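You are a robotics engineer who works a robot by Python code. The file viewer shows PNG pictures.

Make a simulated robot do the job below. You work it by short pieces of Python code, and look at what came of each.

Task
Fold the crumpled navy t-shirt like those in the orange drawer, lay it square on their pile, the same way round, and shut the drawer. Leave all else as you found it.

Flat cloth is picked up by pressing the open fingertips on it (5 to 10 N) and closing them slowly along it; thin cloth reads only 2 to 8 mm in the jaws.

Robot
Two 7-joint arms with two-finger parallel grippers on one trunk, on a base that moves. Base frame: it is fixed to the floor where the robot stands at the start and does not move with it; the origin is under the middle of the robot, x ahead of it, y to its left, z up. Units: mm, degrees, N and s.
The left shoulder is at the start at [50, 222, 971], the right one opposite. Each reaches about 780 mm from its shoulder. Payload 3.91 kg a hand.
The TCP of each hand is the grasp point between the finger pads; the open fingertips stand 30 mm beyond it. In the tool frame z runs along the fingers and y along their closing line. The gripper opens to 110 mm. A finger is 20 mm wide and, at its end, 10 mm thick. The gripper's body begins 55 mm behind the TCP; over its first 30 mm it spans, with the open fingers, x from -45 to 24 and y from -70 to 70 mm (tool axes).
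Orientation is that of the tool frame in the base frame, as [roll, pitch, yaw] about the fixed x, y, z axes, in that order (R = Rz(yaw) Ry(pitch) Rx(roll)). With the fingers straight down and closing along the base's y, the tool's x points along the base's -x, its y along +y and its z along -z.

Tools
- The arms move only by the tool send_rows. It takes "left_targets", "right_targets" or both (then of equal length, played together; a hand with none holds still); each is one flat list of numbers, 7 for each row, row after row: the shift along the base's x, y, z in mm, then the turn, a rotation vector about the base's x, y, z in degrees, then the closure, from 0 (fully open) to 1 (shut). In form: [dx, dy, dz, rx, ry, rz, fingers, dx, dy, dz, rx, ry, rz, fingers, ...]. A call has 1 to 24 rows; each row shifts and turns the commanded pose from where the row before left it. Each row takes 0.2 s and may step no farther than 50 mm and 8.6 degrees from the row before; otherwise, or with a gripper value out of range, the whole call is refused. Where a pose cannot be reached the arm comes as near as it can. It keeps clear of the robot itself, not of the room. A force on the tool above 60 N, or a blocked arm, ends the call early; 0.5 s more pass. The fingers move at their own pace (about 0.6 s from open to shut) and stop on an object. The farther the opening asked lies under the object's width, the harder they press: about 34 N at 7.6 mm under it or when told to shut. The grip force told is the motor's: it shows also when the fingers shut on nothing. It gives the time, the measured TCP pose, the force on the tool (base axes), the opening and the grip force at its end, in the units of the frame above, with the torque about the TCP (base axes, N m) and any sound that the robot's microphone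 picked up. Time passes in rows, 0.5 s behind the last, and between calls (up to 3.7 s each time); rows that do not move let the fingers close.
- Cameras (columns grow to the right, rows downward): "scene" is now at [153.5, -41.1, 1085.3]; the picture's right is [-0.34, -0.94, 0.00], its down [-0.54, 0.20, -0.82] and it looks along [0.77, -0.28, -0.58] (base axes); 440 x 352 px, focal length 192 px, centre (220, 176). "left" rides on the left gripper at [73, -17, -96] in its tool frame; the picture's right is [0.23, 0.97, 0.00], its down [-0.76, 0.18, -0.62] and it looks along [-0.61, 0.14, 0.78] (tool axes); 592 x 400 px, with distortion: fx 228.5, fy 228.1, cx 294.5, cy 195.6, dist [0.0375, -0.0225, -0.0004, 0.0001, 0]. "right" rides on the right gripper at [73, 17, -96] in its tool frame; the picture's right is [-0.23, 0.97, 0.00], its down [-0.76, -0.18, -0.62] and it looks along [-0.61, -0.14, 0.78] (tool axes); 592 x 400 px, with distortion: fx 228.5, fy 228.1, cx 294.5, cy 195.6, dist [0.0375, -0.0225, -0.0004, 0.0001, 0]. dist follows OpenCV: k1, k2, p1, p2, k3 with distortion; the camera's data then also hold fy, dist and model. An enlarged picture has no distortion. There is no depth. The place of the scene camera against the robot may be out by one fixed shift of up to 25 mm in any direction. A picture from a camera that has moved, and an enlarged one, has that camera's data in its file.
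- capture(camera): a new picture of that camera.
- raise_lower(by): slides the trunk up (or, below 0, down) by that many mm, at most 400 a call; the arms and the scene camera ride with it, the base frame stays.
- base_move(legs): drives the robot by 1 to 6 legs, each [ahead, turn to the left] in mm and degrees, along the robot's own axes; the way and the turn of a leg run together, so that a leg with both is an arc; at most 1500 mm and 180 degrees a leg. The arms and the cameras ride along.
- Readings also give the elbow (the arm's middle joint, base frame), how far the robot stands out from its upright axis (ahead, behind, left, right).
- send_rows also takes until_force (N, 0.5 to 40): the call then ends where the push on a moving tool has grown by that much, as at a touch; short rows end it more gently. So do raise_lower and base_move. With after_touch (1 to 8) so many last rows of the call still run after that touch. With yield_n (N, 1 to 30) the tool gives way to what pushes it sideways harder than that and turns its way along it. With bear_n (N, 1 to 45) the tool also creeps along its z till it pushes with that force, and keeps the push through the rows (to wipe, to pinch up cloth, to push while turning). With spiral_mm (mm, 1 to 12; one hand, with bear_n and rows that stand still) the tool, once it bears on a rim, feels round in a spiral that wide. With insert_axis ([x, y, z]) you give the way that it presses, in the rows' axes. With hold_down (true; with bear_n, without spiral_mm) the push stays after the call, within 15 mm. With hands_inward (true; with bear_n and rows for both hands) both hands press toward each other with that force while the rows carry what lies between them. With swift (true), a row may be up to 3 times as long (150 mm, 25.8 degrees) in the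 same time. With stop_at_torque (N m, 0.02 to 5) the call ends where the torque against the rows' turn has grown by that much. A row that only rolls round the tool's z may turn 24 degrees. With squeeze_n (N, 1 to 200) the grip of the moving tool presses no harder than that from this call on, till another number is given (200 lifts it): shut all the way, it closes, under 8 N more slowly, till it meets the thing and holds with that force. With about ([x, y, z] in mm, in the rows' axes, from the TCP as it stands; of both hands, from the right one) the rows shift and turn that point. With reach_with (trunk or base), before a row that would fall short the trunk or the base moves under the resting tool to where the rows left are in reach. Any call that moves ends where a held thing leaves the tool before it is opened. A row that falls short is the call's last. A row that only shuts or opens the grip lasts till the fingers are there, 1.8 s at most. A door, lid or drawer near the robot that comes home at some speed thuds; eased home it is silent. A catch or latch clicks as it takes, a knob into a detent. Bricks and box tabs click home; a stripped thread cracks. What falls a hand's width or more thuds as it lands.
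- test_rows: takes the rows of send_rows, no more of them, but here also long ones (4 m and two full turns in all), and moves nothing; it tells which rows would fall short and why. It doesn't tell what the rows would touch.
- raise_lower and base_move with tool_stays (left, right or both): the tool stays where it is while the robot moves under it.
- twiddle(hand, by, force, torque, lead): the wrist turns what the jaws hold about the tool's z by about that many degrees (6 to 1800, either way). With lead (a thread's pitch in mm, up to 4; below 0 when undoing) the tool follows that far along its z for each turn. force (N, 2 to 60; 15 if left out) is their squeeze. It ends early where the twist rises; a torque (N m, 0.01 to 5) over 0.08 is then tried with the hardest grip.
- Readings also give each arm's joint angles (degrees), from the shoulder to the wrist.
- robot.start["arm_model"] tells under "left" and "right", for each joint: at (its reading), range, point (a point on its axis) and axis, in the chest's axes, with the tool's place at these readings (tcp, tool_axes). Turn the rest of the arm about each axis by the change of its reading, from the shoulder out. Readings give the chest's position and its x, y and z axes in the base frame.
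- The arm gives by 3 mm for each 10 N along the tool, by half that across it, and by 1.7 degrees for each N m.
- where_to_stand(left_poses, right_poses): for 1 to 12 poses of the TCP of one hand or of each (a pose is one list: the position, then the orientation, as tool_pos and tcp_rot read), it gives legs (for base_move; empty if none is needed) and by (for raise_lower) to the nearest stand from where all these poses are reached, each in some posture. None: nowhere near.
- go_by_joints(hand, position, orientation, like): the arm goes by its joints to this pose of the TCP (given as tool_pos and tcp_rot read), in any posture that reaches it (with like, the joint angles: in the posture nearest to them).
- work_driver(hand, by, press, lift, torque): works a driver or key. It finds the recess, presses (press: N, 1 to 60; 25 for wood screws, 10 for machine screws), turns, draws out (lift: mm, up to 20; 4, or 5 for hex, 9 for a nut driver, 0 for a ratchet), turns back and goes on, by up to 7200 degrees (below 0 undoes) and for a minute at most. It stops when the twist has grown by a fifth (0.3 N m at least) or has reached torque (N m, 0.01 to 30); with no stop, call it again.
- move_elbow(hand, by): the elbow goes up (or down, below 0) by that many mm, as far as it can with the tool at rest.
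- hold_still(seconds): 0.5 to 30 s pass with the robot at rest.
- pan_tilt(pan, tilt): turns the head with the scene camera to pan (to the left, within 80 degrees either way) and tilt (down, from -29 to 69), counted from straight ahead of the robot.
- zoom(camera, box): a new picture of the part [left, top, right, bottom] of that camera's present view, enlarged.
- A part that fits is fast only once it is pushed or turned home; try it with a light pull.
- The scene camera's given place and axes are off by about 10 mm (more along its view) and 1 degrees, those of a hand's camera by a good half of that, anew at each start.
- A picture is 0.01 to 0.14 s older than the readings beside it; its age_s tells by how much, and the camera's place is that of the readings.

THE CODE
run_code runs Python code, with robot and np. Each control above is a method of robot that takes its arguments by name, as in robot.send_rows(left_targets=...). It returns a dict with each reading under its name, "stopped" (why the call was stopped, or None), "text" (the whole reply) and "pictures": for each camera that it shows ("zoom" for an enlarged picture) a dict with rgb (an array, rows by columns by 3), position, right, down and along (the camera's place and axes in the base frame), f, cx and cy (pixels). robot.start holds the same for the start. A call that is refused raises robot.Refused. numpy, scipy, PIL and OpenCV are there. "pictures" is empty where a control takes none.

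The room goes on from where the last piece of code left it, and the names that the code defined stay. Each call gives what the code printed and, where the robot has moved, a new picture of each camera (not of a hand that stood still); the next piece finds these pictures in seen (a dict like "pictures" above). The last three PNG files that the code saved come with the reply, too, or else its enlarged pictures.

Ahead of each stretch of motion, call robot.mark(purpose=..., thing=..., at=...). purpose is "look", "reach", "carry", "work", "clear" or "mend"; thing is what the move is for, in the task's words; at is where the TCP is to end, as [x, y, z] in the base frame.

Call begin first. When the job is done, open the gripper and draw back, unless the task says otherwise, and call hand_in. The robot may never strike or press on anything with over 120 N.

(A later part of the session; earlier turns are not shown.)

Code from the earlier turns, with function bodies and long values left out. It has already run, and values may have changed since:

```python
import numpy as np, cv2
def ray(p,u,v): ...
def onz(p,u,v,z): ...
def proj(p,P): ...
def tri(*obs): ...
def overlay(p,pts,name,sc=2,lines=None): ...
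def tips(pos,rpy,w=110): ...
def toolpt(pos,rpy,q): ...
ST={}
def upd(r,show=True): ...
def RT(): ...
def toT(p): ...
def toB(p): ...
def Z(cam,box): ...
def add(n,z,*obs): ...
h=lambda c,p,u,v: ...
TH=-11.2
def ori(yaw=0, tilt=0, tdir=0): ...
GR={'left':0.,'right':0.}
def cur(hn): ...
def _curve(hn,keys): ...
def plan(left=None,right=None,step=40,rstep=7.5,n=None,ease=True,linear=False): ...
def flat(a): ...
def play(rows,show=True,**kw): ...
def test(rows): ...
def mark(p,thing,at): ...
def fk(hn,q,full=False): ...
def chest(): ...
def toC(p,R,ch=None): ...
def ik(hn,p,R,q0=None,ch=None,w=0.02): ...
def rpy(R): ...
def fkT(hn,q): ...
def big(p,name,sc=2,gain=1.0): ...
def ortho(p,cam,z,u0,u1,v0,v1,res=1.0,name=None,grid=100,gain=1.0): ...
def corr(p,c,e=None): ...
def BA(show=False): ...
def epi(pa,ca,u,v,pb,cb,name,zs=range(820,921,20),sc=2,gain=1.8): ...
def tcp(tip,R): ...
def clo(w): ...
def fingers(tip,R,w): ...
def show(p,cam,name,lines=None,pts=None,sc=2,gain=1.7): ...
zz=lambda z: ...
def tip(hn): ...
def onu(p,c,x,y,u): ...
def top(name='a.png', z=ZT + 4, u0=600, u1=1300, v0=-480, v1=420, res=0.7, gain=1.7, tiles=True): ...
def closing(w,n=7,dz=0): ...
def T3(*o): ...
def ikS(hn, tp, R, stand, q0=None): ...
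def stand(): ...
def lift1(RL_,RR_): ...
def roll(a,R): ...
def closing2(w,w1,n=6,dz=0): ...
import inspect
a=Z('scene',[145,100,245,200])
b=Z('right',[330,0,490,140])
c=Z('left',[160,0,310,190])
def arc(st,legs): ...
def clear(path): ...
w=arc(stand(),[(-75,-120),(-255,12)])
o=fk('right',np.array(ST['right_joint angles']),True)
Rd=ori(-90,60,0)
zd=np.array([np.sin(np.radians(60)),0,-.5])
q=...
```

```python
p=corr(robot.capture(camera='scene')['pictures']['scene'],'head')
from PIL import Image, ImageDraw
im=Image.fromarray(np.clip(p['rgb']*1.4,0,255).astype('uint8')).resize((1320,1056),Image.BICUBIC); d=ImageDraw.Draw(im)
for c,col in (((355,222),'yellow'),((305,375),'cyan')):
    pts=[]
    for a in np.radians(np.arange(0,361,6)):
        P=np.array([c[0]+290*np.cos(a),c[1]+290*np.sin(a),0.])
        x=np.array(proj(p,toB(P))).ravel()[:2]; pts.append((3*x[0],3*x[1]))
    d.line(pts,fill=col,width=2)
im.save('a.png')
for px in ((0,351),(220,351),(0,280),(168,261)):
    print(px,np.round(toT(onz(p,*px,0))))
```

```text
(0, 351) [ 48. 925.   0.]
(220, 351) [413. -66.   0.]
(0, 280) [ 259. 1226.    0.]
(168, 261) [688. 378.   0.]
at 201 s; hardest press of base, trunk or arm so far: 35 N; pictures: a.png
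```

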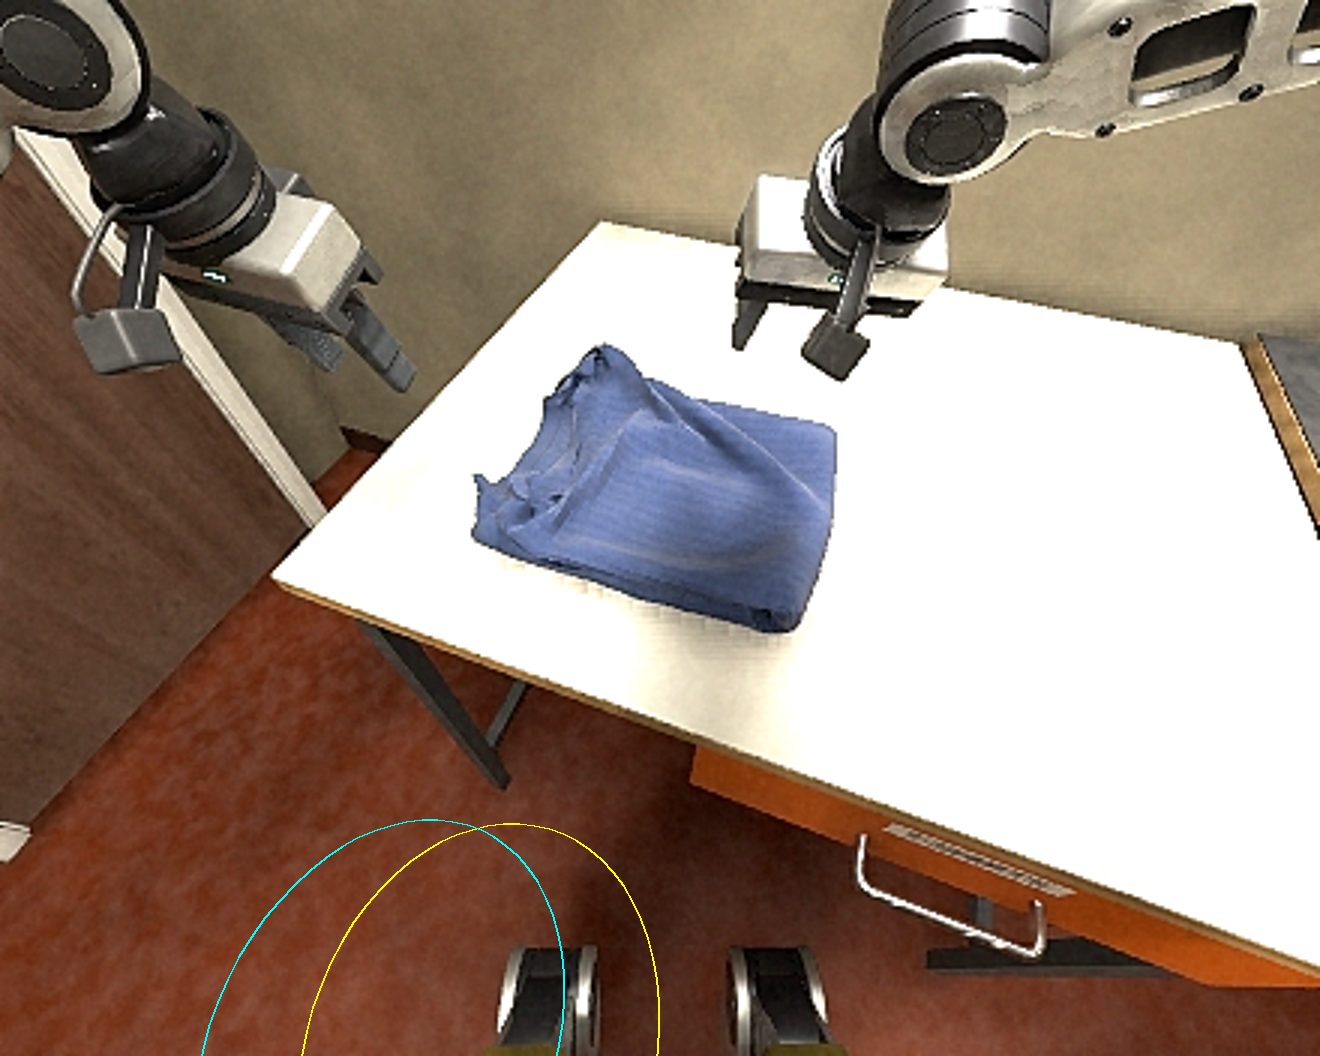

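```python
legs=[[-75,-121],[-258,11]]
w=arc(stand(),legs); print(w[-1],clear(w))
mark('reach','orange drawer handle',[607,-205,720])
r=robot.base_move(legs=legs); upd(r)
print(stand())
r=robot.raise_lower(by=-90); upd(r)
print(stand(),cur('left')[0],cur('right')[0])
```

```text
[353.3 226.3 -89.6] 51.165745293189275
t=207.8 stop=None
 left: T[ 572.3 -250.6 1030.8] rot[-180.0, 19.8, 57.1] F[-1.2, 0.3, -1.0] w49.6 g0.3 q[70.1, 54.3, -59.6, 111.9, 73.6, -90.4, 31.6]
 right: T[ 269.7 -280.6 1030.1] rot[172.1, 27.1, 75.1] F[-1.2, 0.7, -0.3] w49.4 g0.1 q[119.7, 26.3, -123.9, 105.1, 84.3, -51.1, 81.7]
 chest [397.7, 149.0, 1181.3] xyh [396.9, 147.7, -102.2]
  ['hardest press of base, trunk or arm so far: 35 N', 'stops so far: 1']
[ 361.2  223.4  -91.2 1181.3]
t=209.5 stop=None
 left: T[ 572.2 -250.1  941. ] rot[-180.0, 19.8, 57.1] F[-1.3, 1.0, 0.2] w49.6 g0.0 q[69.9, 54.2, -59.4, 112.0, 73.5, -90.4, 31.6]
 right: T[ 269.5 -280.5  940.7] rot[172.0, 27.1, 75.1] F[-1.4, 0.6, -0.7] w49.4 g0.0 q[119.7, 26.4, -123.8, 105.1, 84.3, -51.2, 81.6]
 chest [397.7, 149.1, 1091.8] xyh [397.1, 153.2, -102.0]
  ['hardest press of base, trunk or arm so far: 35 N', 'stops so far: 1']
[ 361.2  223.5  -91.2 1091.8] [ 572.2 -250.1  941. ] [ 269.5 -280.5  940.7]
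at 209 s; hardest press of base, trunk or arm so far: 35 N; pictures: scene, right, left
```

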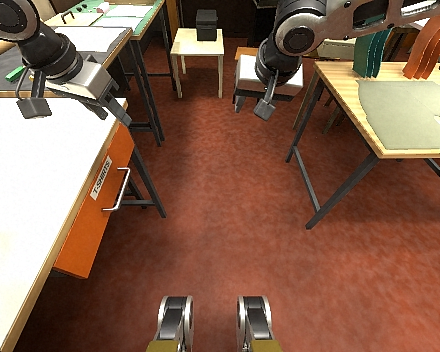

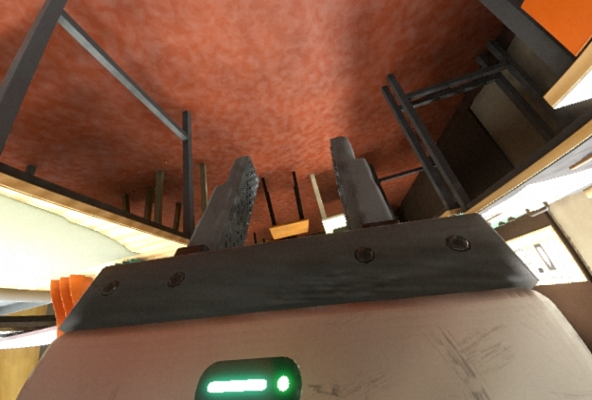

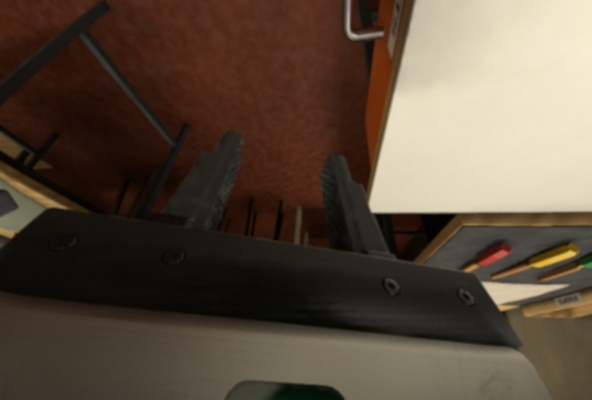

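```python
p=corr(seen['scene'],'head')
for z in (750,820,900): print(z,np.round(toT(onz(p,380,153,z))),np.round(toT(onz(p,315,62,z))))
print('foot',np.round(toT(onz(p,309,228,0))))
pl=corr(seen['left'],'left')
for P in ([616,-146,715.5],[616,-286,715.5],[653,7,671],[651,-504,820.5]):
    print(P,np.round(proj(p,toB(np.array(P,float))),1),np.round(proj(pl,toB(np.array(P,float))),1))
a=Z('scene',[70,140,170,240]); big(a,'a.png',2,1.4)
from scipy.spatial.transform import Rotation as Rot
R0=ori(-90,60,0)
M=R0.as_matrix()
Rd=Rot.from_rotvec(M[:,1]*np.radians(15))*R0
if Rd.as_matrix()[1,2]>0: Rd=Rot.from_rotvec(-M[:,1]*np.radians(15))*R0
zd=Rd.as_matrix()[:,2]; print(np.round(Rd.as_matrix(),2))
bar=np.array([616,-205,715.5]); HG=bar-zd*10
pL,RL=cur('left')
rows=plan(right=[(bar-zd*150+[0,0,20],Rd,0.62),(bar-zd*85,Rd,0.62)],left=[(pL+[10,40,60],RL,GR['left'])])
test(rows)
```

```text
750 [-146. -327.  750.] [-159. -997.  750.]
820 [ -61. -258.  820.] [ -71. -818.  820.]
900 [  37. -180.  900.] [  29. -613.  900.]
foot [-232. -393.    0.]
[616, -146, 715.5] [[121.4 213. ]] [[ 351.9 -165.2]]
[616, -286, 715.5] [[134.9 171.2]] [[350.6  35.3]]
[653, 7, 671] [[ 93.  282.8]] [[-260621.4 1725669.5]]
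[651, -504, 820.5] [[130.1 100.1]] [[368.8 212. ]]
[[ 0.2  0.5  0.8]
 [ 1.   0.  -0.3]
 [-0.1  0.9 -0.5]]
11 rows: every row is in reach
at 209 s; hardest press of base, trunk or arm so far: 35 N; pictures: scene, a.png
```

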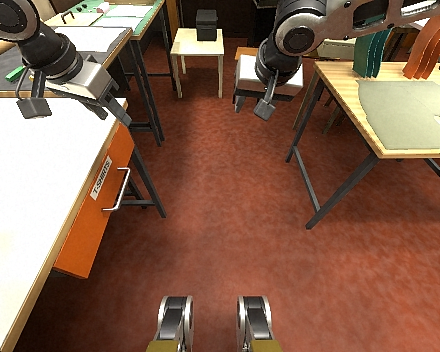

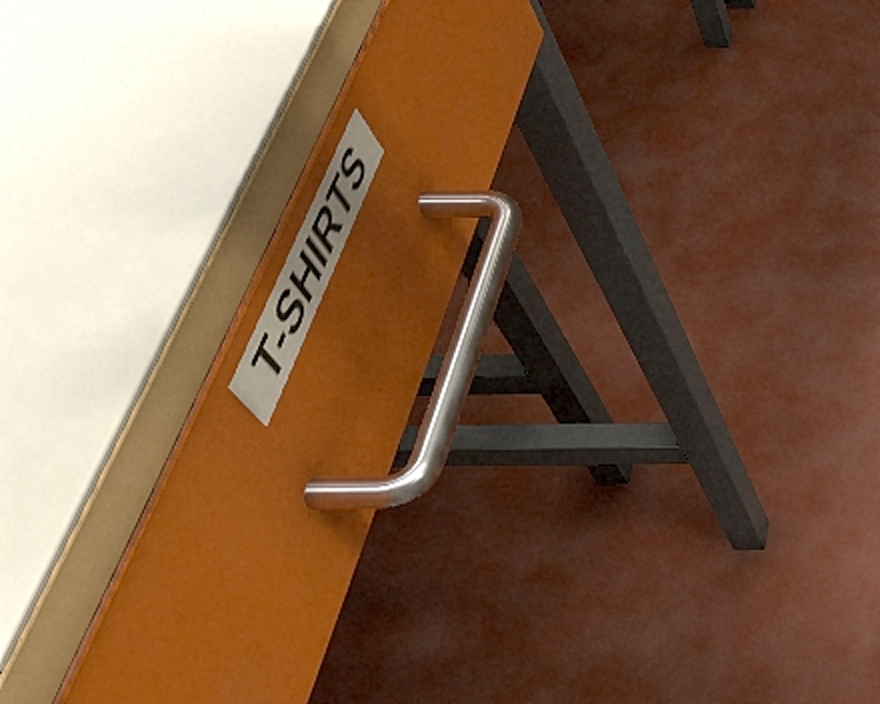

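```python
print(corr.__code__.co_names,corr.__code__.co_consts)
p0=seen['scene']; p=corr(p0,'head')
for k in ('position','right','down','along'): print(k,np.round(p0[k],3),np.round(p[k],3))
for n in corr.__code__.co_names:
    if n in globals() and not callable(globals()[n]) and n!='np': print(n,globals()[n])
print(np.round(proj(p0,toB(np.array([616,-146,715.5]))),1))
for hn in ('left','right'):
    pp,R=cur(hn); 
show(p,'head','a.png',fingers(tip('left'),cur('left')[1],49.6)+fingers(tip('right'),cur('right')[1],49.4),sc=3)
```

```text
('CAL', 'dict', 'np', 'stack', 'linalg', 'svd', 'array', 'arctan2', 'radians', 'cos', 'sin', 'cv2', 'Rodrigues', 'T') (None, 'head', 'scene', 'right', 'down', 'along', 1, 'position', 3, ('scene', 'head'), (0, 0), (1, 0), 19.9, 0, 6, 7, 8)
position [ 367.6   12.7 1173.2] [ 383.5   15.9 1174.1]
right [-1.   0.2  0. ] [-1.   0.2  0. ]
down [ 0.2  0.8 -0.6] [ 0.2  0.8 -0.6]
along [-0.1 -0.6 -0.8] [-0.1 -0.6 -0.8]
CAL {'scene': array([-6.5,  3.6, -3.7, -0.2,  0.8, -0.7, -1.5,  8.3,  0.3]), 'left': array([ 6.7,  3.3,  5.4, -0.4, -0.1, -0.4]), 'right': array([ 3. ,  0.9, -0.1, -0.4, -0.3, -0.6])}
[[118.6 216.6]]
at 209 s; hardest press of base, trunk or arm so far: 35 N; pictures: a.png
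```

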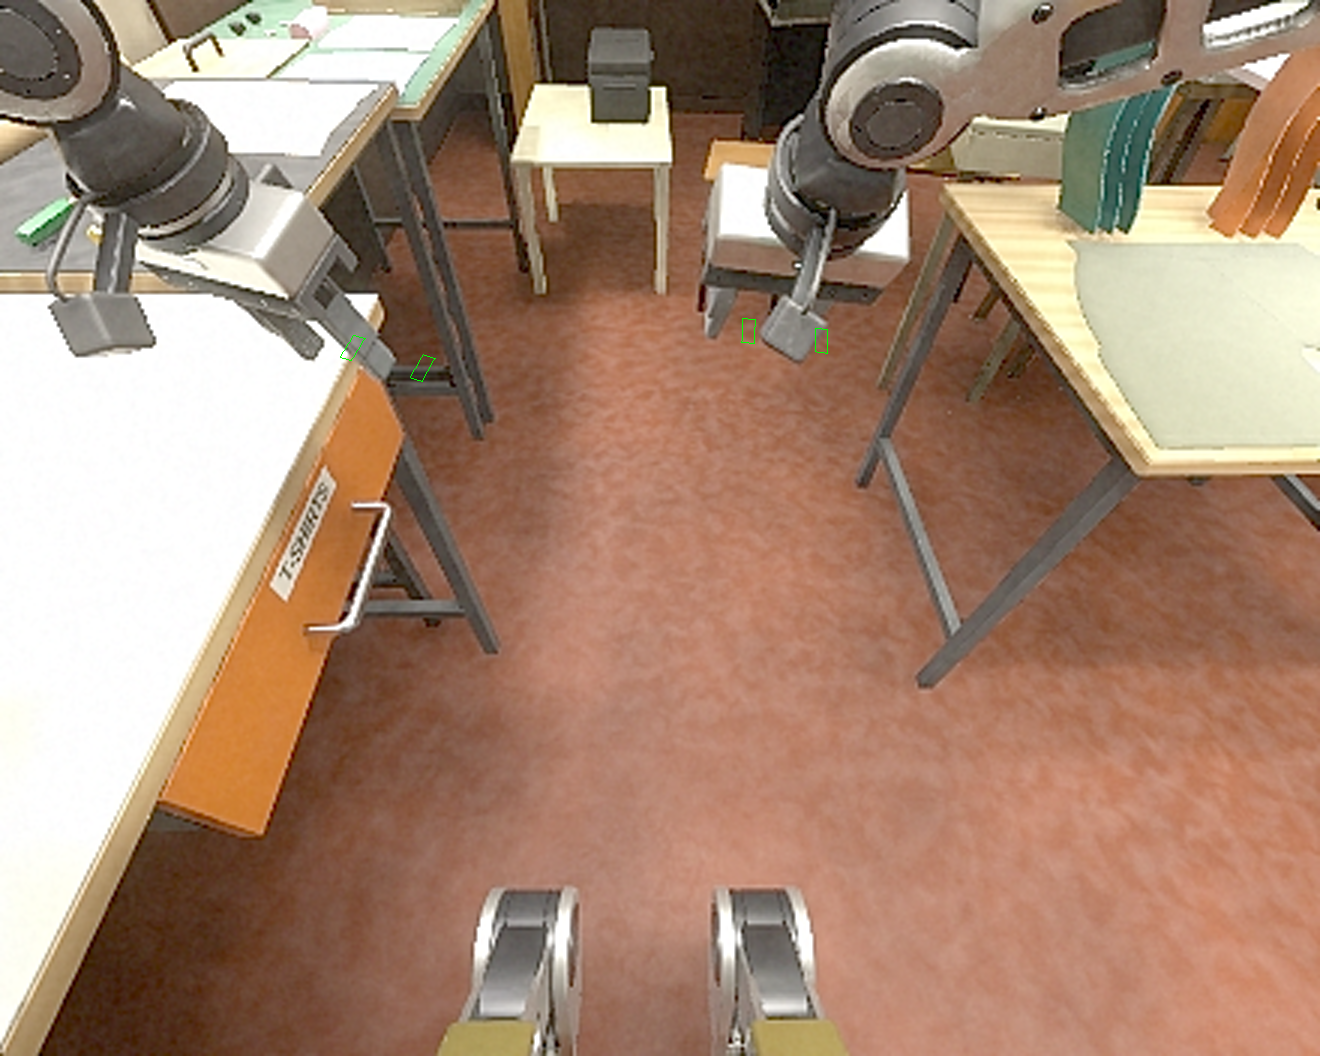

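```python
zh_=a
zl=Z('scene',[85,90,145,140]); zr=Z('scene',[220,80,290,130])
show(zl,'scene','a.png',fingers(tip('left'),cur('left')[1],49.6),sc=2,gain=1.3)
show(zr,'scene','b.png',fingers(tip('right'),cur('right')[1],49.4),sc=2,gain=1.3)
for c in ('scene','head'):
    q_=corr(zh_,c)
    print(c,[np.round(2*proj(q_,toB(np.array(P,float))).ravel()) for P in ([616,-286,715.5],[616,-146,715.5],[653,-286,715.5],[653,-146,715.5])])
print('raw',[np.round(2*proj(zh_,toB(np.array(P,float))).ravel()) for P in ([616,-286,715.5],[616,-146,715.5],[653,-286,715.5],[653,-146,715.5])])
```

```text
scene [array([544., 215.]), array([450., 507.]), array([458., 215.]), array([348., 508.])]
head [array([545., 220.]), array([450., 514.]), array([458., 220.]), array([348., 515.])]
raw [array([528., 241.]), array([430., 539.]), array([442., 243.]), array([328., 541.])]
at 209 s; hardest press of base, trunk or arm so far: 35 N; pictures: a.png, b.png
```

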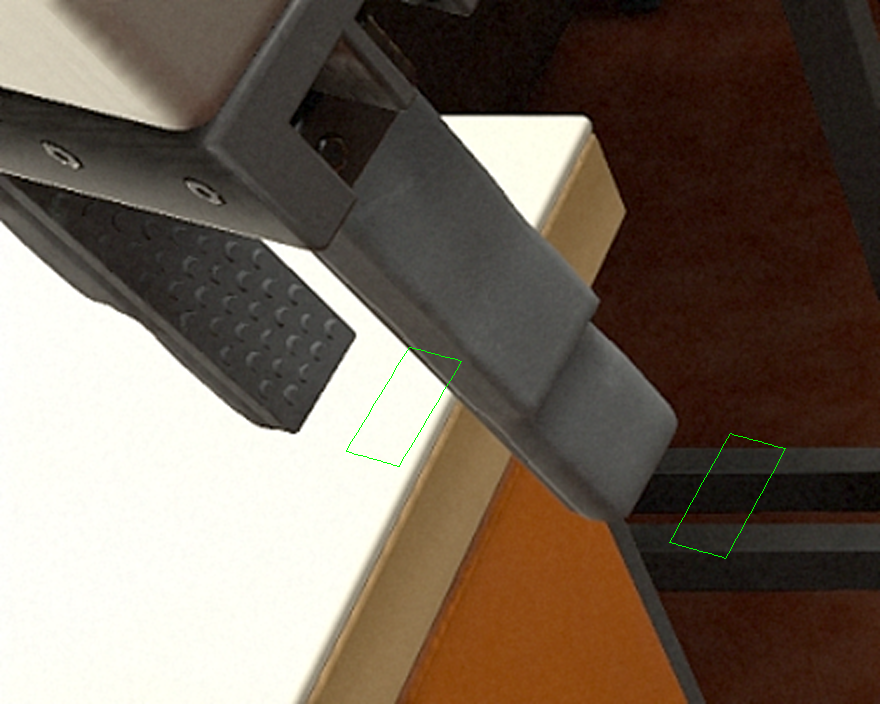

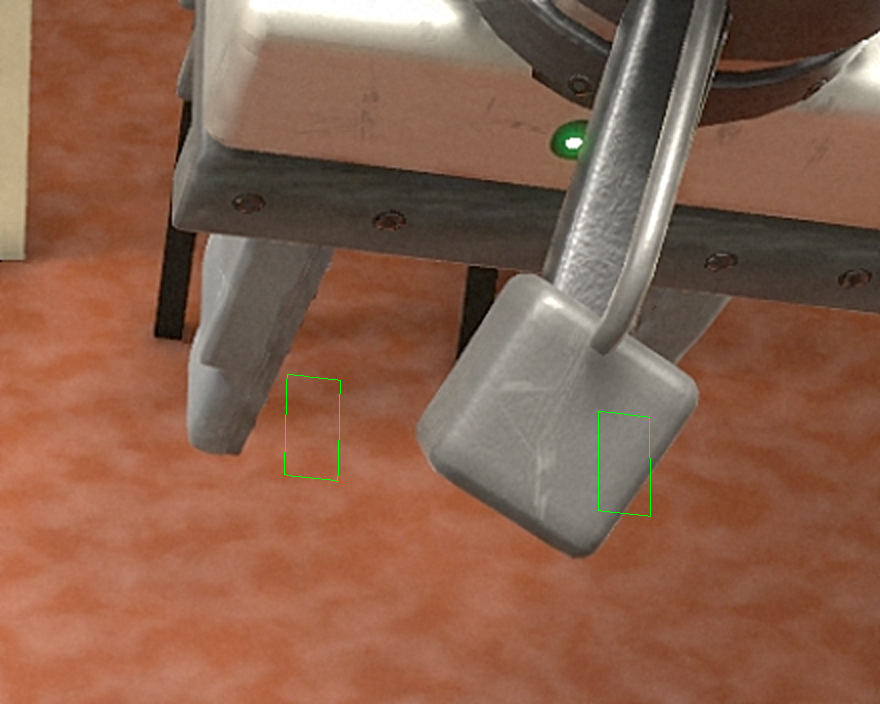

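```python
from scipy.optimize import least_squares
def tipcorners(hn,w):
    t=tip(hn); M=cur(hn)[1].as_matrix()
    return [t+M[:,0]*a+M[:,1]*s*(w/2+b) for s in (1,-1) for b in (0,10) for a in (10,-10)]
obs=[]
def near(pic,cands,pred):
    q_=corr(pic,'scene'); d=[np.linalg.norm(2*proj(q_,toB(c)).ravel()-pred) for c in cands]; i=int(np.argmin(d)); assert d[i]<6,d; return cands[i]
cl=tipcorners('left',49.6); cr=tipcorners('right',49.4)
for o_,pr_ in (((297,433),(399,466)),((356,335),(461,361)),((626,520),(726,558)),((680,422),(785,449))): obs.append((zl,near(zl,cl,pr_),o_))
for o_,pr_ in (((240,455),(338,481)),((188,449),(285,475))): obs.append((zr,near(zr,cr,pr_),o_))
for P,o_ in (([616,-286,715.5],(511,205)),([616,-146,715.5],(418,491)),([653,-286,715.5],(422,205)),([653,-146,715.5],(308,493))): obs.append((zh_,np.array(P,float),o_))
obs.append((zl,np.array([651,-504,820.5]),(591,116)))
def adj(pic,x):
    q_=dict(corr(pic,'head')); q_['position']=np.array(q_['position'])+x[:3]
    Rr=Rot.from_rotvec(np.radians(x[3:6]))
    for k in ('right','down','along'): q_[k]=Rr.apply(q_[k])
    return q_
def res(x): return np.concatenate([2*proj(adj(pic,x),toB(P)).ravel()-o_ for pic,P,o_ in obs]+[x[3:]*8])
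s=least_squares(res,np.zeros(6)); print(np.round(s.x,2)); print(np.round(s.fun.reshape(-1)[:22].reshape(-1,2)))
X2=s.x
p=adj(seen['scene'],X2)
for z in (750,820,900): print(z,np.round(toT(onz(p,380,153,z))))
print('foot',np.round(toT(onz(p,309,228,0))), 'hip',[np.round(toT(onz(p,176,297,z))) for z in (600,700,780)])
```

```text
[-17.6  12.5  -1.2  -0.   -0.2   0.1]
[[ 2.  4.]
 [ 7. -2.]
 [-6.  7.]
 [ 1. -4.]
 [ 2. -2.]
 [ 0. -2.]
 [-2. -2.]
 [-9. -0.]
 [ 2. -2.]
 [ 0. -1.]
 [-3.  1.]]
750 [-160. -316.  750.]
820 [ -75. -247.  820.]
900 [  22. -169.  900.]
foot [-245. -383.    0.] hip [array([455.,  40., 600.]), array([437.,  51., 700.]), array([423.,  59., 780.])]
at 209 s; hardest press of base, trunk or arm so far: 35 N; pictures: none, as the robot has not moved
```

```python
# base-frame part of the scene camera's shift, for any heading
def rz(a): return Rot.from_euler('z',a,degrees=True).as_matrix()
bb=np.linalg.solve((np.eye(3)-rz(-102.2-5))[:2,:2],X2[:2]); print(bb)
_corr=corr
def corr(p,c,e=None):
    if c!='h2': return _corr(p,c,e)
    q_=dict(_corr(p,'head')); h=stand()[2]+TH
    x=np.r_[(np.eye(3)-rz(h-5))[:2,:2]@bb,X2[2]*min(1,abs(h-5)/107)]
    q_['position']=np.array(q_['position'])+x
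    return q_
HG=bar-zd*12
rows=plan(right=[(bar-zd*150+[0,0,20],Rd,0.70),(bar-zd*70,Rd,0.70),(HG,Rd,0.70)],left=[(pL+[3,15,25],RL,GR['left']),(pL+[7,30,45],RL,GR['left']),(pL+[10,40,60],RL,GR['left'])],step=32)
print(np.round(rows['right'],1)); test(rows)
mark('reach','orange drawer handle',HG)
r=play(rows)
```

```text
[-4.2 12.8]
[[ 14.    9.8  -5.    0.   -2.7   0.4   0.6]
 [ 27.3  17.3 -10.8   0.   -5.5   0.7   0.6]
 [ 26.4  14.3 -11.7   0.   -5.5   0.7   0.6]
 [ 25.6  11.5 -12.5   0.   -5.5   0.7   0.6]
 [ 24.9   8.9 -13.2   0.   -5.5   0.7   0.6]
 [ 24.1   6.3 -13.9   0.   -5.5   0.7   0.6]
 [ 23.5   3.9 -14.5   0.   -5.5   0.7   0.6]
 [ 22.8   1.6 -15.    0.   -5.5   0.7   0.7]
 [ 22.2  -0.6 -15.4   0.   -5.5   0.7   0.7]
 [ 21.7  -2.6 -15.8   0.   -5.5   0.7   0.7]
 [ 20.6  -5.7 -17.    0.   -1.7   0.2   0.7]
 [ 18.9 -10.6 -19.4   0.    0.    0.    0.7]
 [ 18.9 -12.5 -19.    0.    0.    0.    0.7]
 [ 20.7 -11.6 -16.    0.    0.    0.    0.7]
 [ 22.2 -12.  -13.9   0.    0.    0.    0.7]
 [ 11.5  -6.2  -6.3   0.    0.    0.    0.7]]
16 rows: every row is in reach
t=213.2 stop=None
 left: T[ 582.1 -210.5 1000.9] rot[-180.0, 19.8, 57.1] F[-1.6, -0.5, -0.1] w49.6 g0.1 q[75.4, 58.3, -54.1, 118.9, 82.4, -98.2, 35.1]
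 right: T[ 606.1 -202.1  720.8] rot[119.3, 7.3, 65.7] F[-1.4, 0.4, 0.7] w33.6 g0.1 q[60.9, -10.1, -109.9, 57.7, 28.2, -4.2, 126.3]
 chest [397.6, 149.0, 1092.0] xyh [397.1, 153.2, -102.0]
  ["left joints allow a turn about the tool's z of: [200.0, -140.0]", "right joints allow a turn about the tool's z of: [130.0, -230.0]", 'hardest press of base, trunk or arm so far: 35 N', 'stops so far: 1']
at 213 s; hardest press of base, trunk or arm so far: 35 N; pictures: scene, right, left
```

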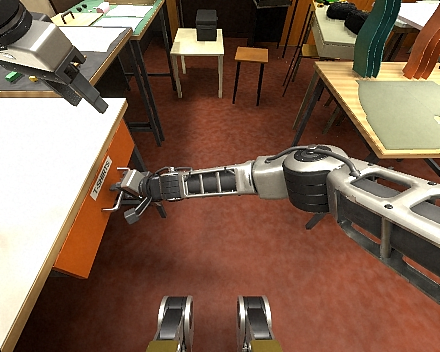

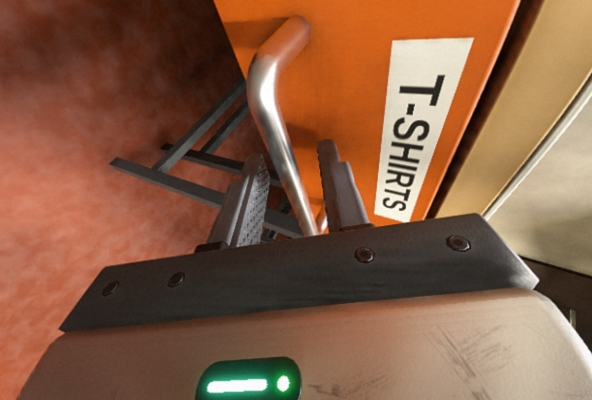

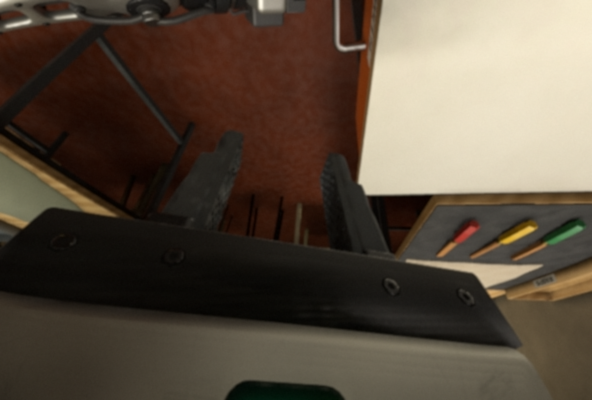

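```python
p0_,R0_=cur('right')
rows=plan(right=[(p0_+[-425,0,0],R0_,1.0)],step=26); rows['right'][:,6]=1.0
test(plan(right=[(p0_+[-480,0,0],R0_,1.0)],step=26))
mark('work','orange drawer',p0_+[-470,0,0])
r=play({'right':np.array([[0,0,0,0,0,0,1.0]])},show=False,squeeze_n=200)
print(ST['right_grip_width'],ST['right_gripper_force'],ST['right_contact_force'])
if 8<ST['right_grip_width']<16:
    r=play(rows,yield_n=8)
    print(ST.get('heard'),r.get('heard'),r['text'][-400:])
```

```text
21 rows: every row is in reach
11.8 33.9 [-1.8, 0.4, 0.7]
t=218.0 stop=None
 left: T[ 582.3 -210.9 1000.4] rot[180.0, 19.7, 57.2] F[-1.4, -0.6, -0.3] w49.6 g0.0 q[75.4, 58.3, -54.1, 118.8, 82.3, -98.2, 35.1]
 right: T[ 181.1 -202.6  721. ] rot[119.2, 7.5, 66.1] F[3.1, -6.4, -0.2] w11.8 g32.9 q[76.3, 51.9, -128.6, 88.1, 19.7, 30.5, 121.6]
 chest [397.7, 148.6, 1092.0] xyh [397.1, 153.2, -102.0]
  ["right joints allow a turn about the tool's z of: [60.0, -350.0]", 'hardest press of base, trunk or arm so far: 35 N', 'stops so far: 1']
thud None ow a turn about the tool's z of: [60.0, -350.0]
trunk travel left (down, up): [-333.0, 149.0]
robot x, y, heading: [397.1, 153.2, -102.0]
stands out: [460.0, 290.0, 540.0, 520.0]
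chest position: [397.7, 148.6, 1092.0]
chest axes: [[-0.214, -0.9768, -0.0005], [0.9768, -0.214, -0.0001], [0.0, -0.0005, 1.0]]
head pan, tilt: [-0.1, 52.0]
hardest press of base, trunk or arm so far: 35 N
stops so far: 1
at 218 s; hardest press of base, trunk or arm so far: 35 N; pictures: scene, right
```

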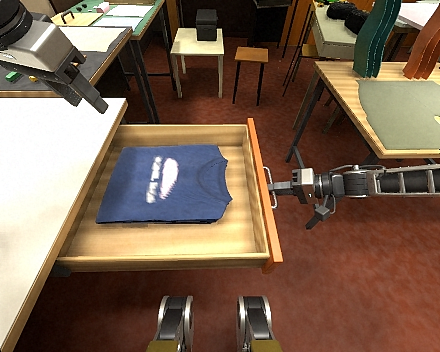

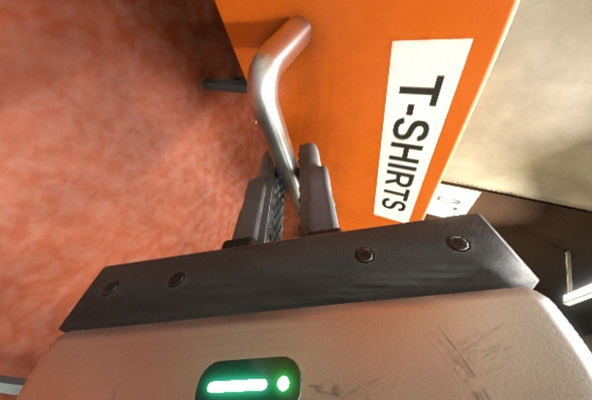

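```python
rows={'right':np.array([[-5,0,0,0,0,0,1.0]]*8)}
r=play(rows,until_force=6)
print(r.get('heard'))
```

```text
t=219.8 stop=stopped in row 6 (right hand): the force on the tool changed by as much as was asked; the commanded pose now lies on the row's line, as far along as the tool got
 left: T[ 581.9 -210.7 1000.6] rot[-180.0, 19.7, 57.1] F[-1.3, -0.9, -0.1] w49.6 g0.0 q[75.5, 58.3, -54.1, 118.8, 82.4, -98.3, 35.1]
 right: T[ 158.  -202.7  721. ] rot[119.1, 7.4, 66.2] F[-2.0, -0.6, 0.4] w11.8 g34.4 q[75.2, 54.4, -126.9, 86.0, 14.6, 34.0, 125.1]
 chest [397.4, 148.9, 1091.4] xyh [397.0, 153.2, -102.0]
  ["right joints allow a turn about the tool's z of: [60.0, -350.0]", 'hardest press of base, trunk or arm so far: 35 N', 'stops so far: 1', "stopped in row 6 (right hand): the force on the tool changed by as much as was asked; the commanded pose now lies on the row's line, as far along as the tool got"]
None
at 220 s; hardest press of base, trunk or arm so far: 35 N; pictures: scene, right
```

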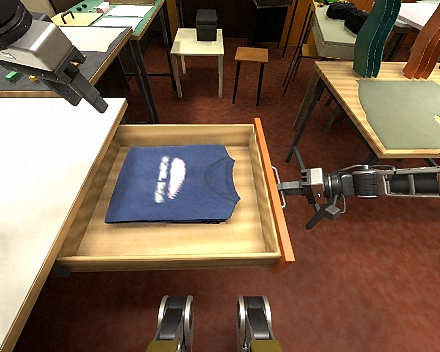

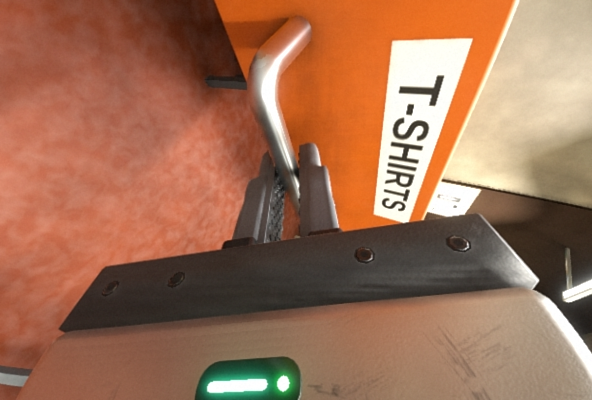

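```python
pile0=Z('scene',[95,125,255,245]); pile0c=corr(pile0,'h2')
big(pile0,'a.png',2.5,1.4)
def topview(pics,name,z,u0,u1,v0,v1,res=0.6,gain=1.5,grid=50):
    us=np.arange(u1,u0,-res); vs=np.arange(v1,v0,-res)
    U,V=np.meshgrid(us,vs,indexing='ij')
    P=np.stack([U,V,np.full_like(U,z)],-1).reshape(-1,3)
    c,s_=np.cos(np.radians(TH)),np.sin(np.radians(TH))
    B=np.column_stack([c*P[:,0]-s_*P[:,1],s_*P[:,0]+c*P[:,1],P[:,2]])
    out=np.zeros(U.shape+(3,),np.uint8)
    for p_ in pics:
        xy=np.asarray(proj(p_,B),np.float32).reshape(U.shape+(2,))
        im=cv2.remap(p_['rgb'],xy[...,0],xy[...,1],cv2.INTER_CUBIC)
        h,w_=p_['rgb'].shape[:2]; m=(xy[...,0]>0)&(xy[...,0]<w_-1)&(xy[...,1]>0)&(xy[...,1]<h-1)
        out[m]=im[m]
    im=Image.fromarray(np.clip(out*float(gain),0,255).astype('uint8')); d=ImageDraw.Draw(im,'RGBA')
    for u in np.arange(np.ceil(u0/grid)*grid,u1,grid):
        y=(u1-u)/res; d.line([(0,y),(im.width,y)],fill=(255,0,0,90)); d.text((2,y),str(int(u)),fill=(255,0,0,255))
    for v in np.arange(np.ceil(v0/grid)*grid,v1,grid):
        x=(v1-v)/res; d.line([(x,0),(x,im.height)],fill=(255,0,0,90)); d.text((x+2,2),str(int(v)),fill=(255,0,0,255))
    im.save(name); return im
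print(toB(np.array([100.,0,0])))
topview([pile0c],'b.png',716,220,700,-450,-40)
```

```text
[ 98.1 -19.4   0. ]
at 220 s; hardest press of base, trunk or arm so far: 35 N; pictures: a.png, b.png
```

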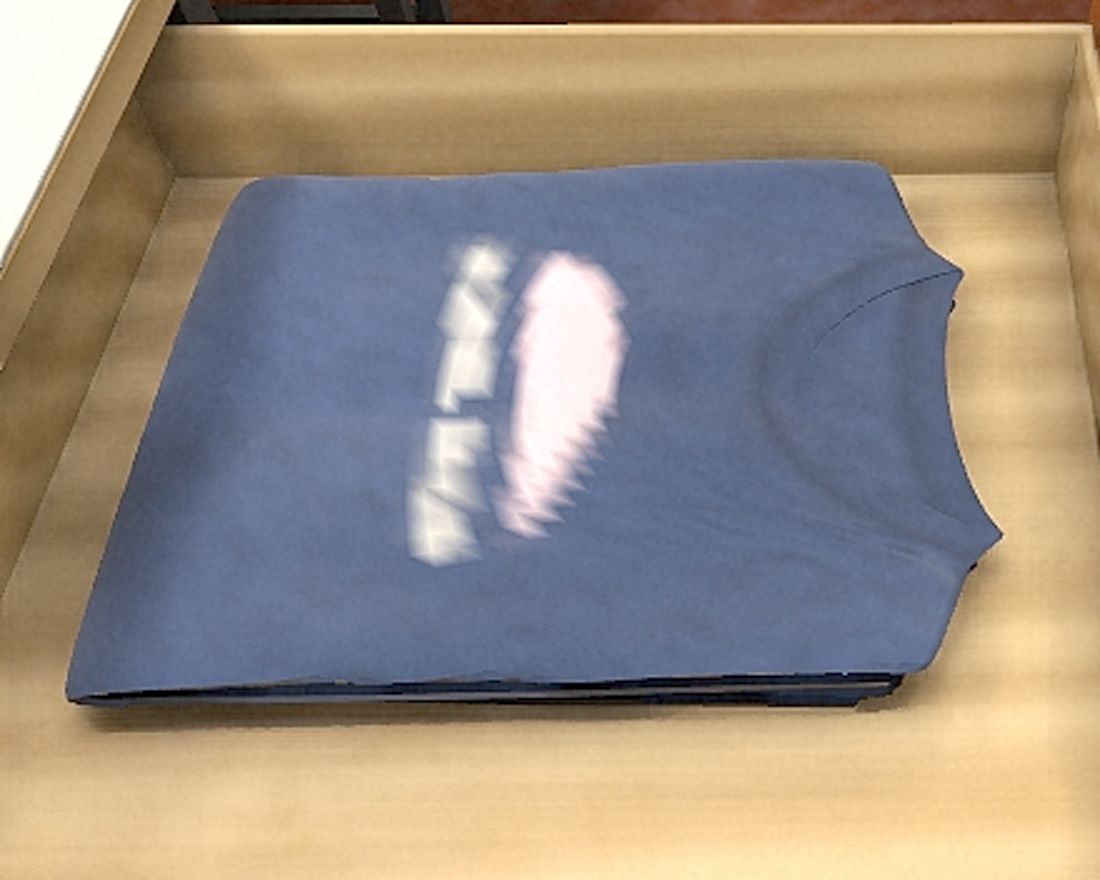

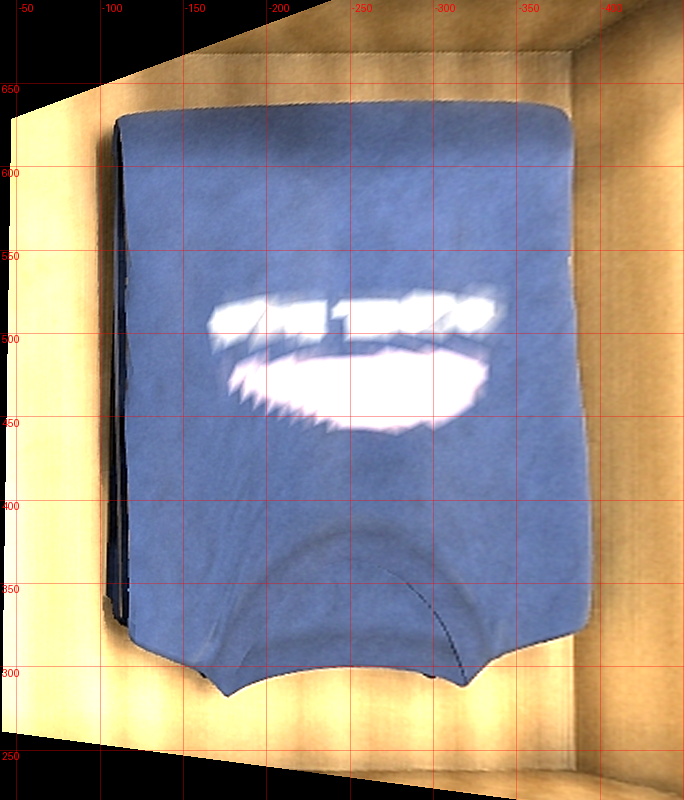

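```python
p0_,R0_=cur('right')
R1=ori(-63,15,-63); P1=np.array([285,-225,1010.])
wp=[(p0_-zd*45,R0_,0.68),(p0_-zd*70+[0,0,110],R0_,0.5),(P1,R1,0.3)]
rows=plan(right=wp,step=36); test(rows)
qa,e=ik('right',p0_-zd*60+[0,0,70],R0_)[:2]; print(np.round(qa),e)
qb,e=ik('right',P1,R1,q0=np.array([75,35,-75,110,70,-85,60.]))[:2]; print(np.round(qb),e)
for s_ in np.linspace(0,1,9):
    o=fkT('right',qa+(qb-qa)*s_)
    print(np.round(o[0]), np.round(np.array(o[-1])[3]) if len(o)>2 else '')
```

```text
15 rows: right hand would fall short: row 8, 9, 10, 11, 12, 13, 14, 15 (row 8: joint 3, 7 at its end (1 is at the shoulder); short by 21.0 mm and 6.0 degrees; another posture of the arm reaches the last pose; with reach_with the robot looks for a place from which the rows are in reach)
[  99.   69. -138.   99.   -1.   38.  143.] 0.012440666577325567
[ 89.  28. -70. 104.  83. -99.  45.] 0.00485515497851522
[ 108. -187.  820.] 
[ 133. -267.  860.] 
[ 155. -326.  900.] 
[ 175. -361.  933.] 
[ 197. -373.  956.] 
[ 223. -363.  969.] 
[ 249. -332.  979.] 
[ 273. -283.  991.] 
[ 285. -225. 1010.]
at 220 s; hardest press of base, trunk or arm so far: 35 N; pictures: scene
```

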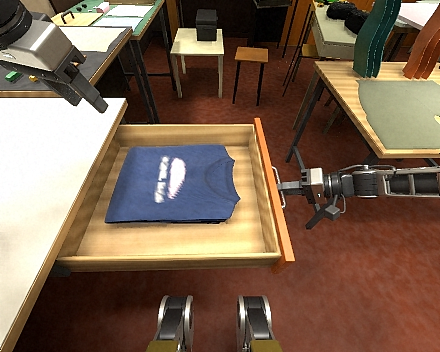

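```python
rows=plan(right=[(p0_-zd*42,R0_,0.66),(p0_-zd*62+[0,0,40],R0_,0.6),(p0_-zd*55+[0,0,95],R0_,0.4)],step=30)
rows['right']=np.vstack([[0,0,0,0,0,0,0.68],rows['right']]); rows['right'][1:4,6]=np.minimum(rows['right'][1:4,6],0.68)
print(np.round(rows['right'],2)); test(rows)
mark('clear','orange drawer handle',P1)
r=play(rows)
print(rpy(R1))
r=robot.go_by_joints(hand='right',position=list(map(float,toB(P1))),orientation=list(map(float,rpy(R1))),like=[85,28,-70,104,80,-97,48]); upd(r)
print(cur('right')[0],np.round(cur('right')[1].as_matrix(),2))
```

```text
[[  0.    0.    0.    0.    0.    0.    0.7]
 [-13.7   7.4   5.3   0.    0.    0.    0.7]
 [-19.5  10.5  16.3   0.    0.    0.    0.7]
 [-11.2   6.1  26.4   0.    0.    0.    0.6]
 [ -3.3   1.8  29.7   0.    0.    0.    0.6]
 [  2.   -1.1  29.    0.    0.    0.    0.5]
 [  3.3  -1.8  14.8   0.    0.    0.    0.4]]
7 rows: every row is in reach
t=221.9 stop=None
 left: T[ 582.2 -210.5 1000.6] rot[180.0, 19.7, 57.2] F[-1.6, -0.2, 0.0] w49.6 g0.0 q[75.4, 58.3, -54.1, 118.8, 82.3, -98.2, 35.1]
 right: T[ 113.9 -188.5  842.3] rot[119.3, 7.6, 65.9] F[-0.8, -0.7, -1.8] w65.7 g0.1 q[98.8, 72.6, -132.0, 102.2, -10.5, 37.5, 153.3]
 chest [397.7, 149.0, 1092.0] xyh [397.1, 153.2, -102.0]
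  ["right joints allow a turn about the tool's z of: [20.0, -350.0]", 'hardest press of base, trunk or arm so far: 35 N', 'stops so far: 1']
[180.0, 15.000000000000009, 105.80000000000003]
t=225.5 stop=None
 left: T[ 582.2 -210.5 1000.4] rot[-180.0, 19.7, 57.1] F[-2.1, -0.3, 0.1] w49.6 g0.1 q[75.1, 58.4, -54.2, 119.0, 82.1, -97.9, 35.1]
 right: T[ 285.  -225.  1009.9] rot[180.0, 14.8, 106.1] F[-1.6, -1.7, -1.8] w65.7 g0.1 q[89.5, 28.7, -70.3, 103.6, 83.4, -98.7, 44.5]
 chest [397.7, 149.1, 1094.0] xyh [397.1, 153.2, -102.0]
  ['hardest press of base, trunk or arm so far: 35 N', 'stops so far: 1']
[ 285.  -225.  1009.9] [[-0.4  0.9  0.1]
 [ 0.9  0.5 -0.2]
 [-0.3  0.  -1. ]]
at 226 s; hardest press of base, trunk or arm so far: 35 N; pictures: scene, right
```

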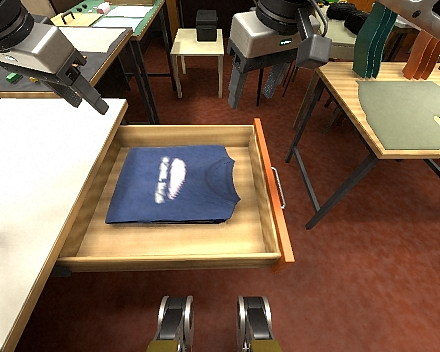

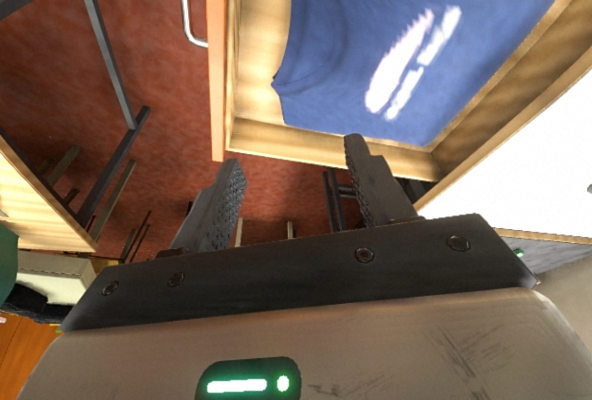

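```python
pile1=Z('scene',[95,125,255,245]); pile1c=corr(pile1,'h2')
pr1=Z('right',[250,0,480,160]); pr1c=corr(pr1,'right')
i1=topview([pile1c],'a.png',716,220,700,-450,-40); i2=topview([pr1c],'b.png',716,220,700,-450,-40)
im=Image.new('RGB',(i1.width*2,i1.height)); im.paste(i1,(0,0)); im.paste(i2,(i1.width,0)); im.save('a.png')
big(pr1,'b.png',2,1.3)
```

```text
at 226 s; hardest press of base, trunk or arm so far: 35 N; pictures: a.png, b.png
```

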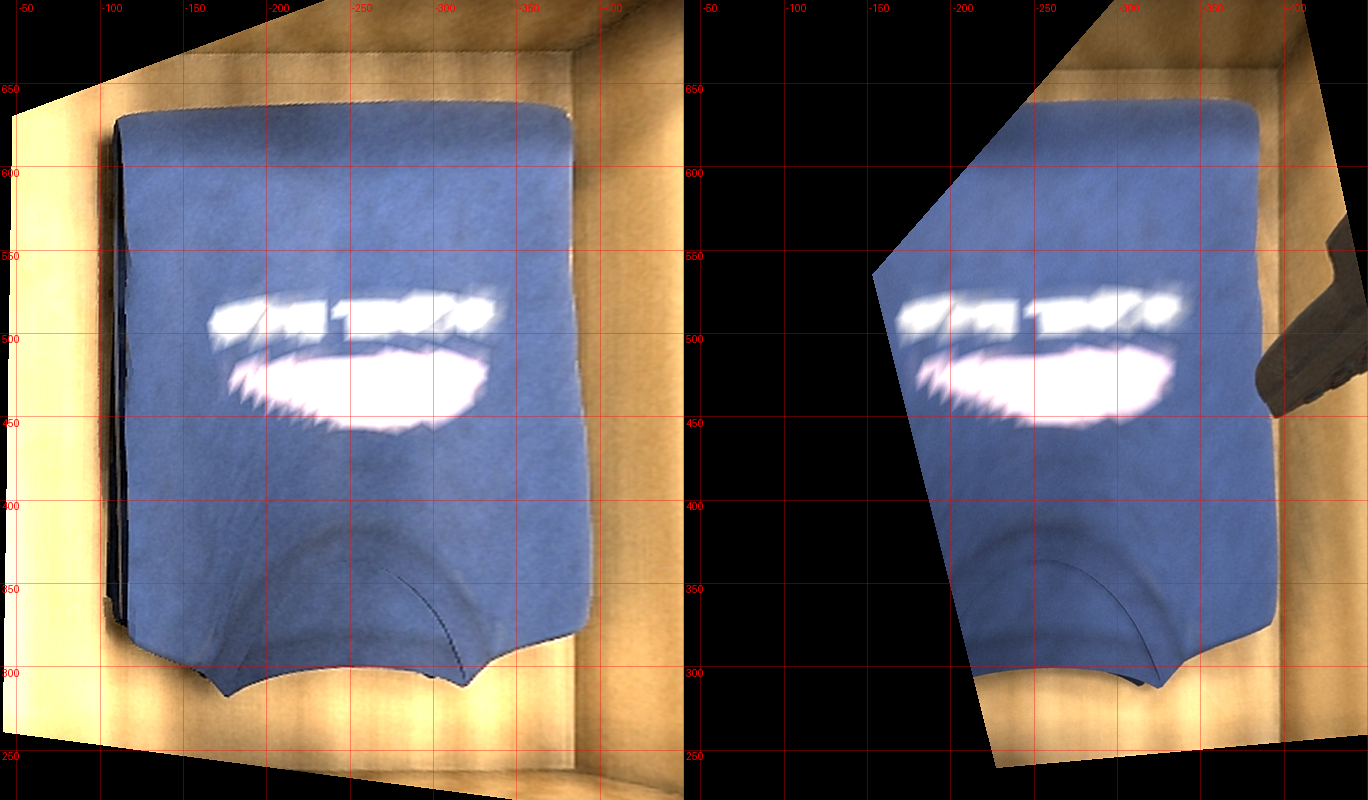

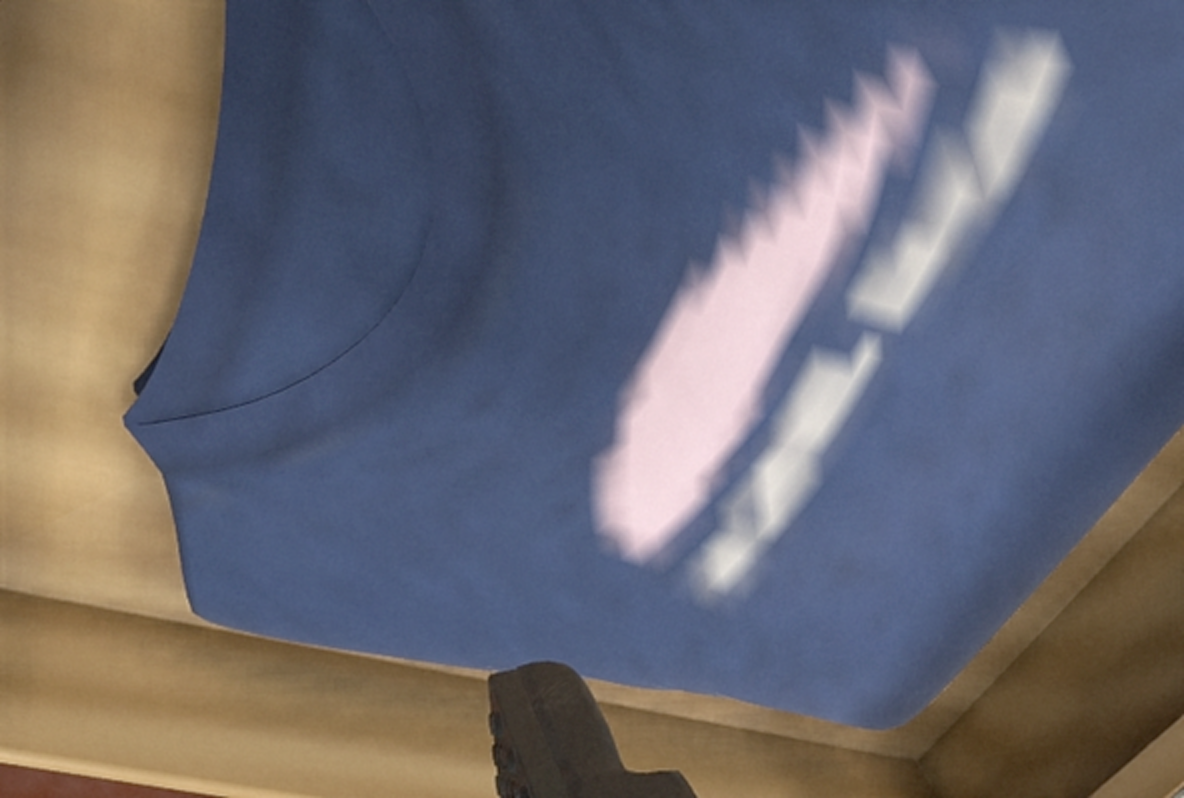

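```python
legs=[[-45,0],[-120,62]]
w=arc(stand(),legs); print(w[-1],clear(w))
mark('reach','navy t-shirt',[780,240,850])
r=robot.base_move(legs=legs); upd(r)
print(stand(),cur('left')[0],cur('right')[0])
```

```text
[305.4 367.6 -29.2] 23.468353645590923
t=229.4 stop=None
 left: T[ 792.   360.1 1000.7] rot[180.0, 19.7, 119.3] F[1.5, -2.2, -0.2] w49.6 g0.1 q[75.1, 58.4, -54.2, 118.9, 82.1, -98.0, 35.1]
 right: T[ 666.1   90.6 1010.1] rot[-180.0, 14.9, 168.1] F[0.1, 0.3, -0.2] w65.7 g0.0 q[89.5, 28.6, -70.3, 103.6, 83.3, -98.6, 44.6]
 chest [370.5, 301.3, 1094.0] xyh [370.4, 299.7, -40.2]
  ['hardest press of base, trunk or arm so far: 35 N', 'stops so far: 1']
[ 304.9  367.5  -29.  1094. ] [ 792.   360.1 1000.7] [ 666.1   90.6 1010.1]
at 229 s; hardest press of base, trunk or arm so far: 35 N; pictures: scene, right, left
```

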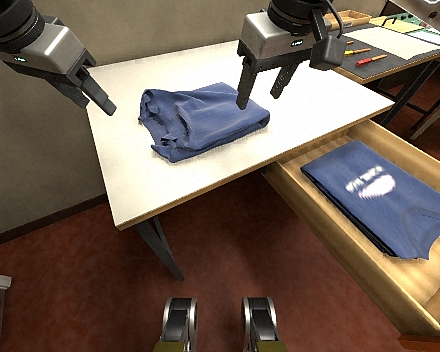

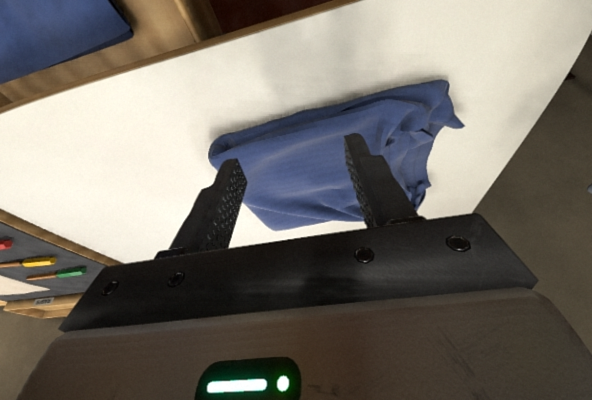

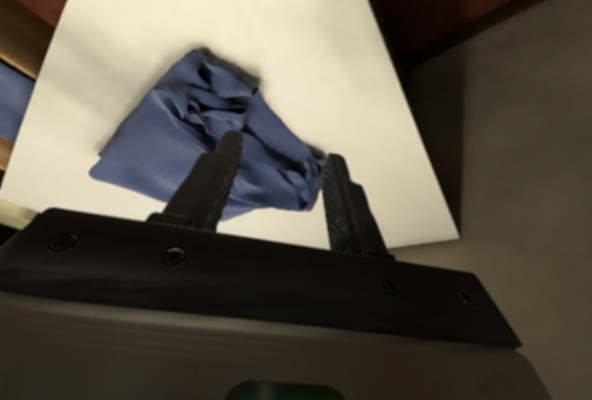

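```python
sA=Z('scene',[128,80,228,170])
lA=Z('left',[150,30,340,225])
rA=Z('right',[350,65,480,205])
big(sA,'a.png',2.5,2.0); big(lA,'b.png',2,2.4); big(rA,'c.png',2,2.2)
```

```text
at 229 s; hardest press of base, trunk or arm so far: 35 N; pictures: a.png, b.png, c.png
```

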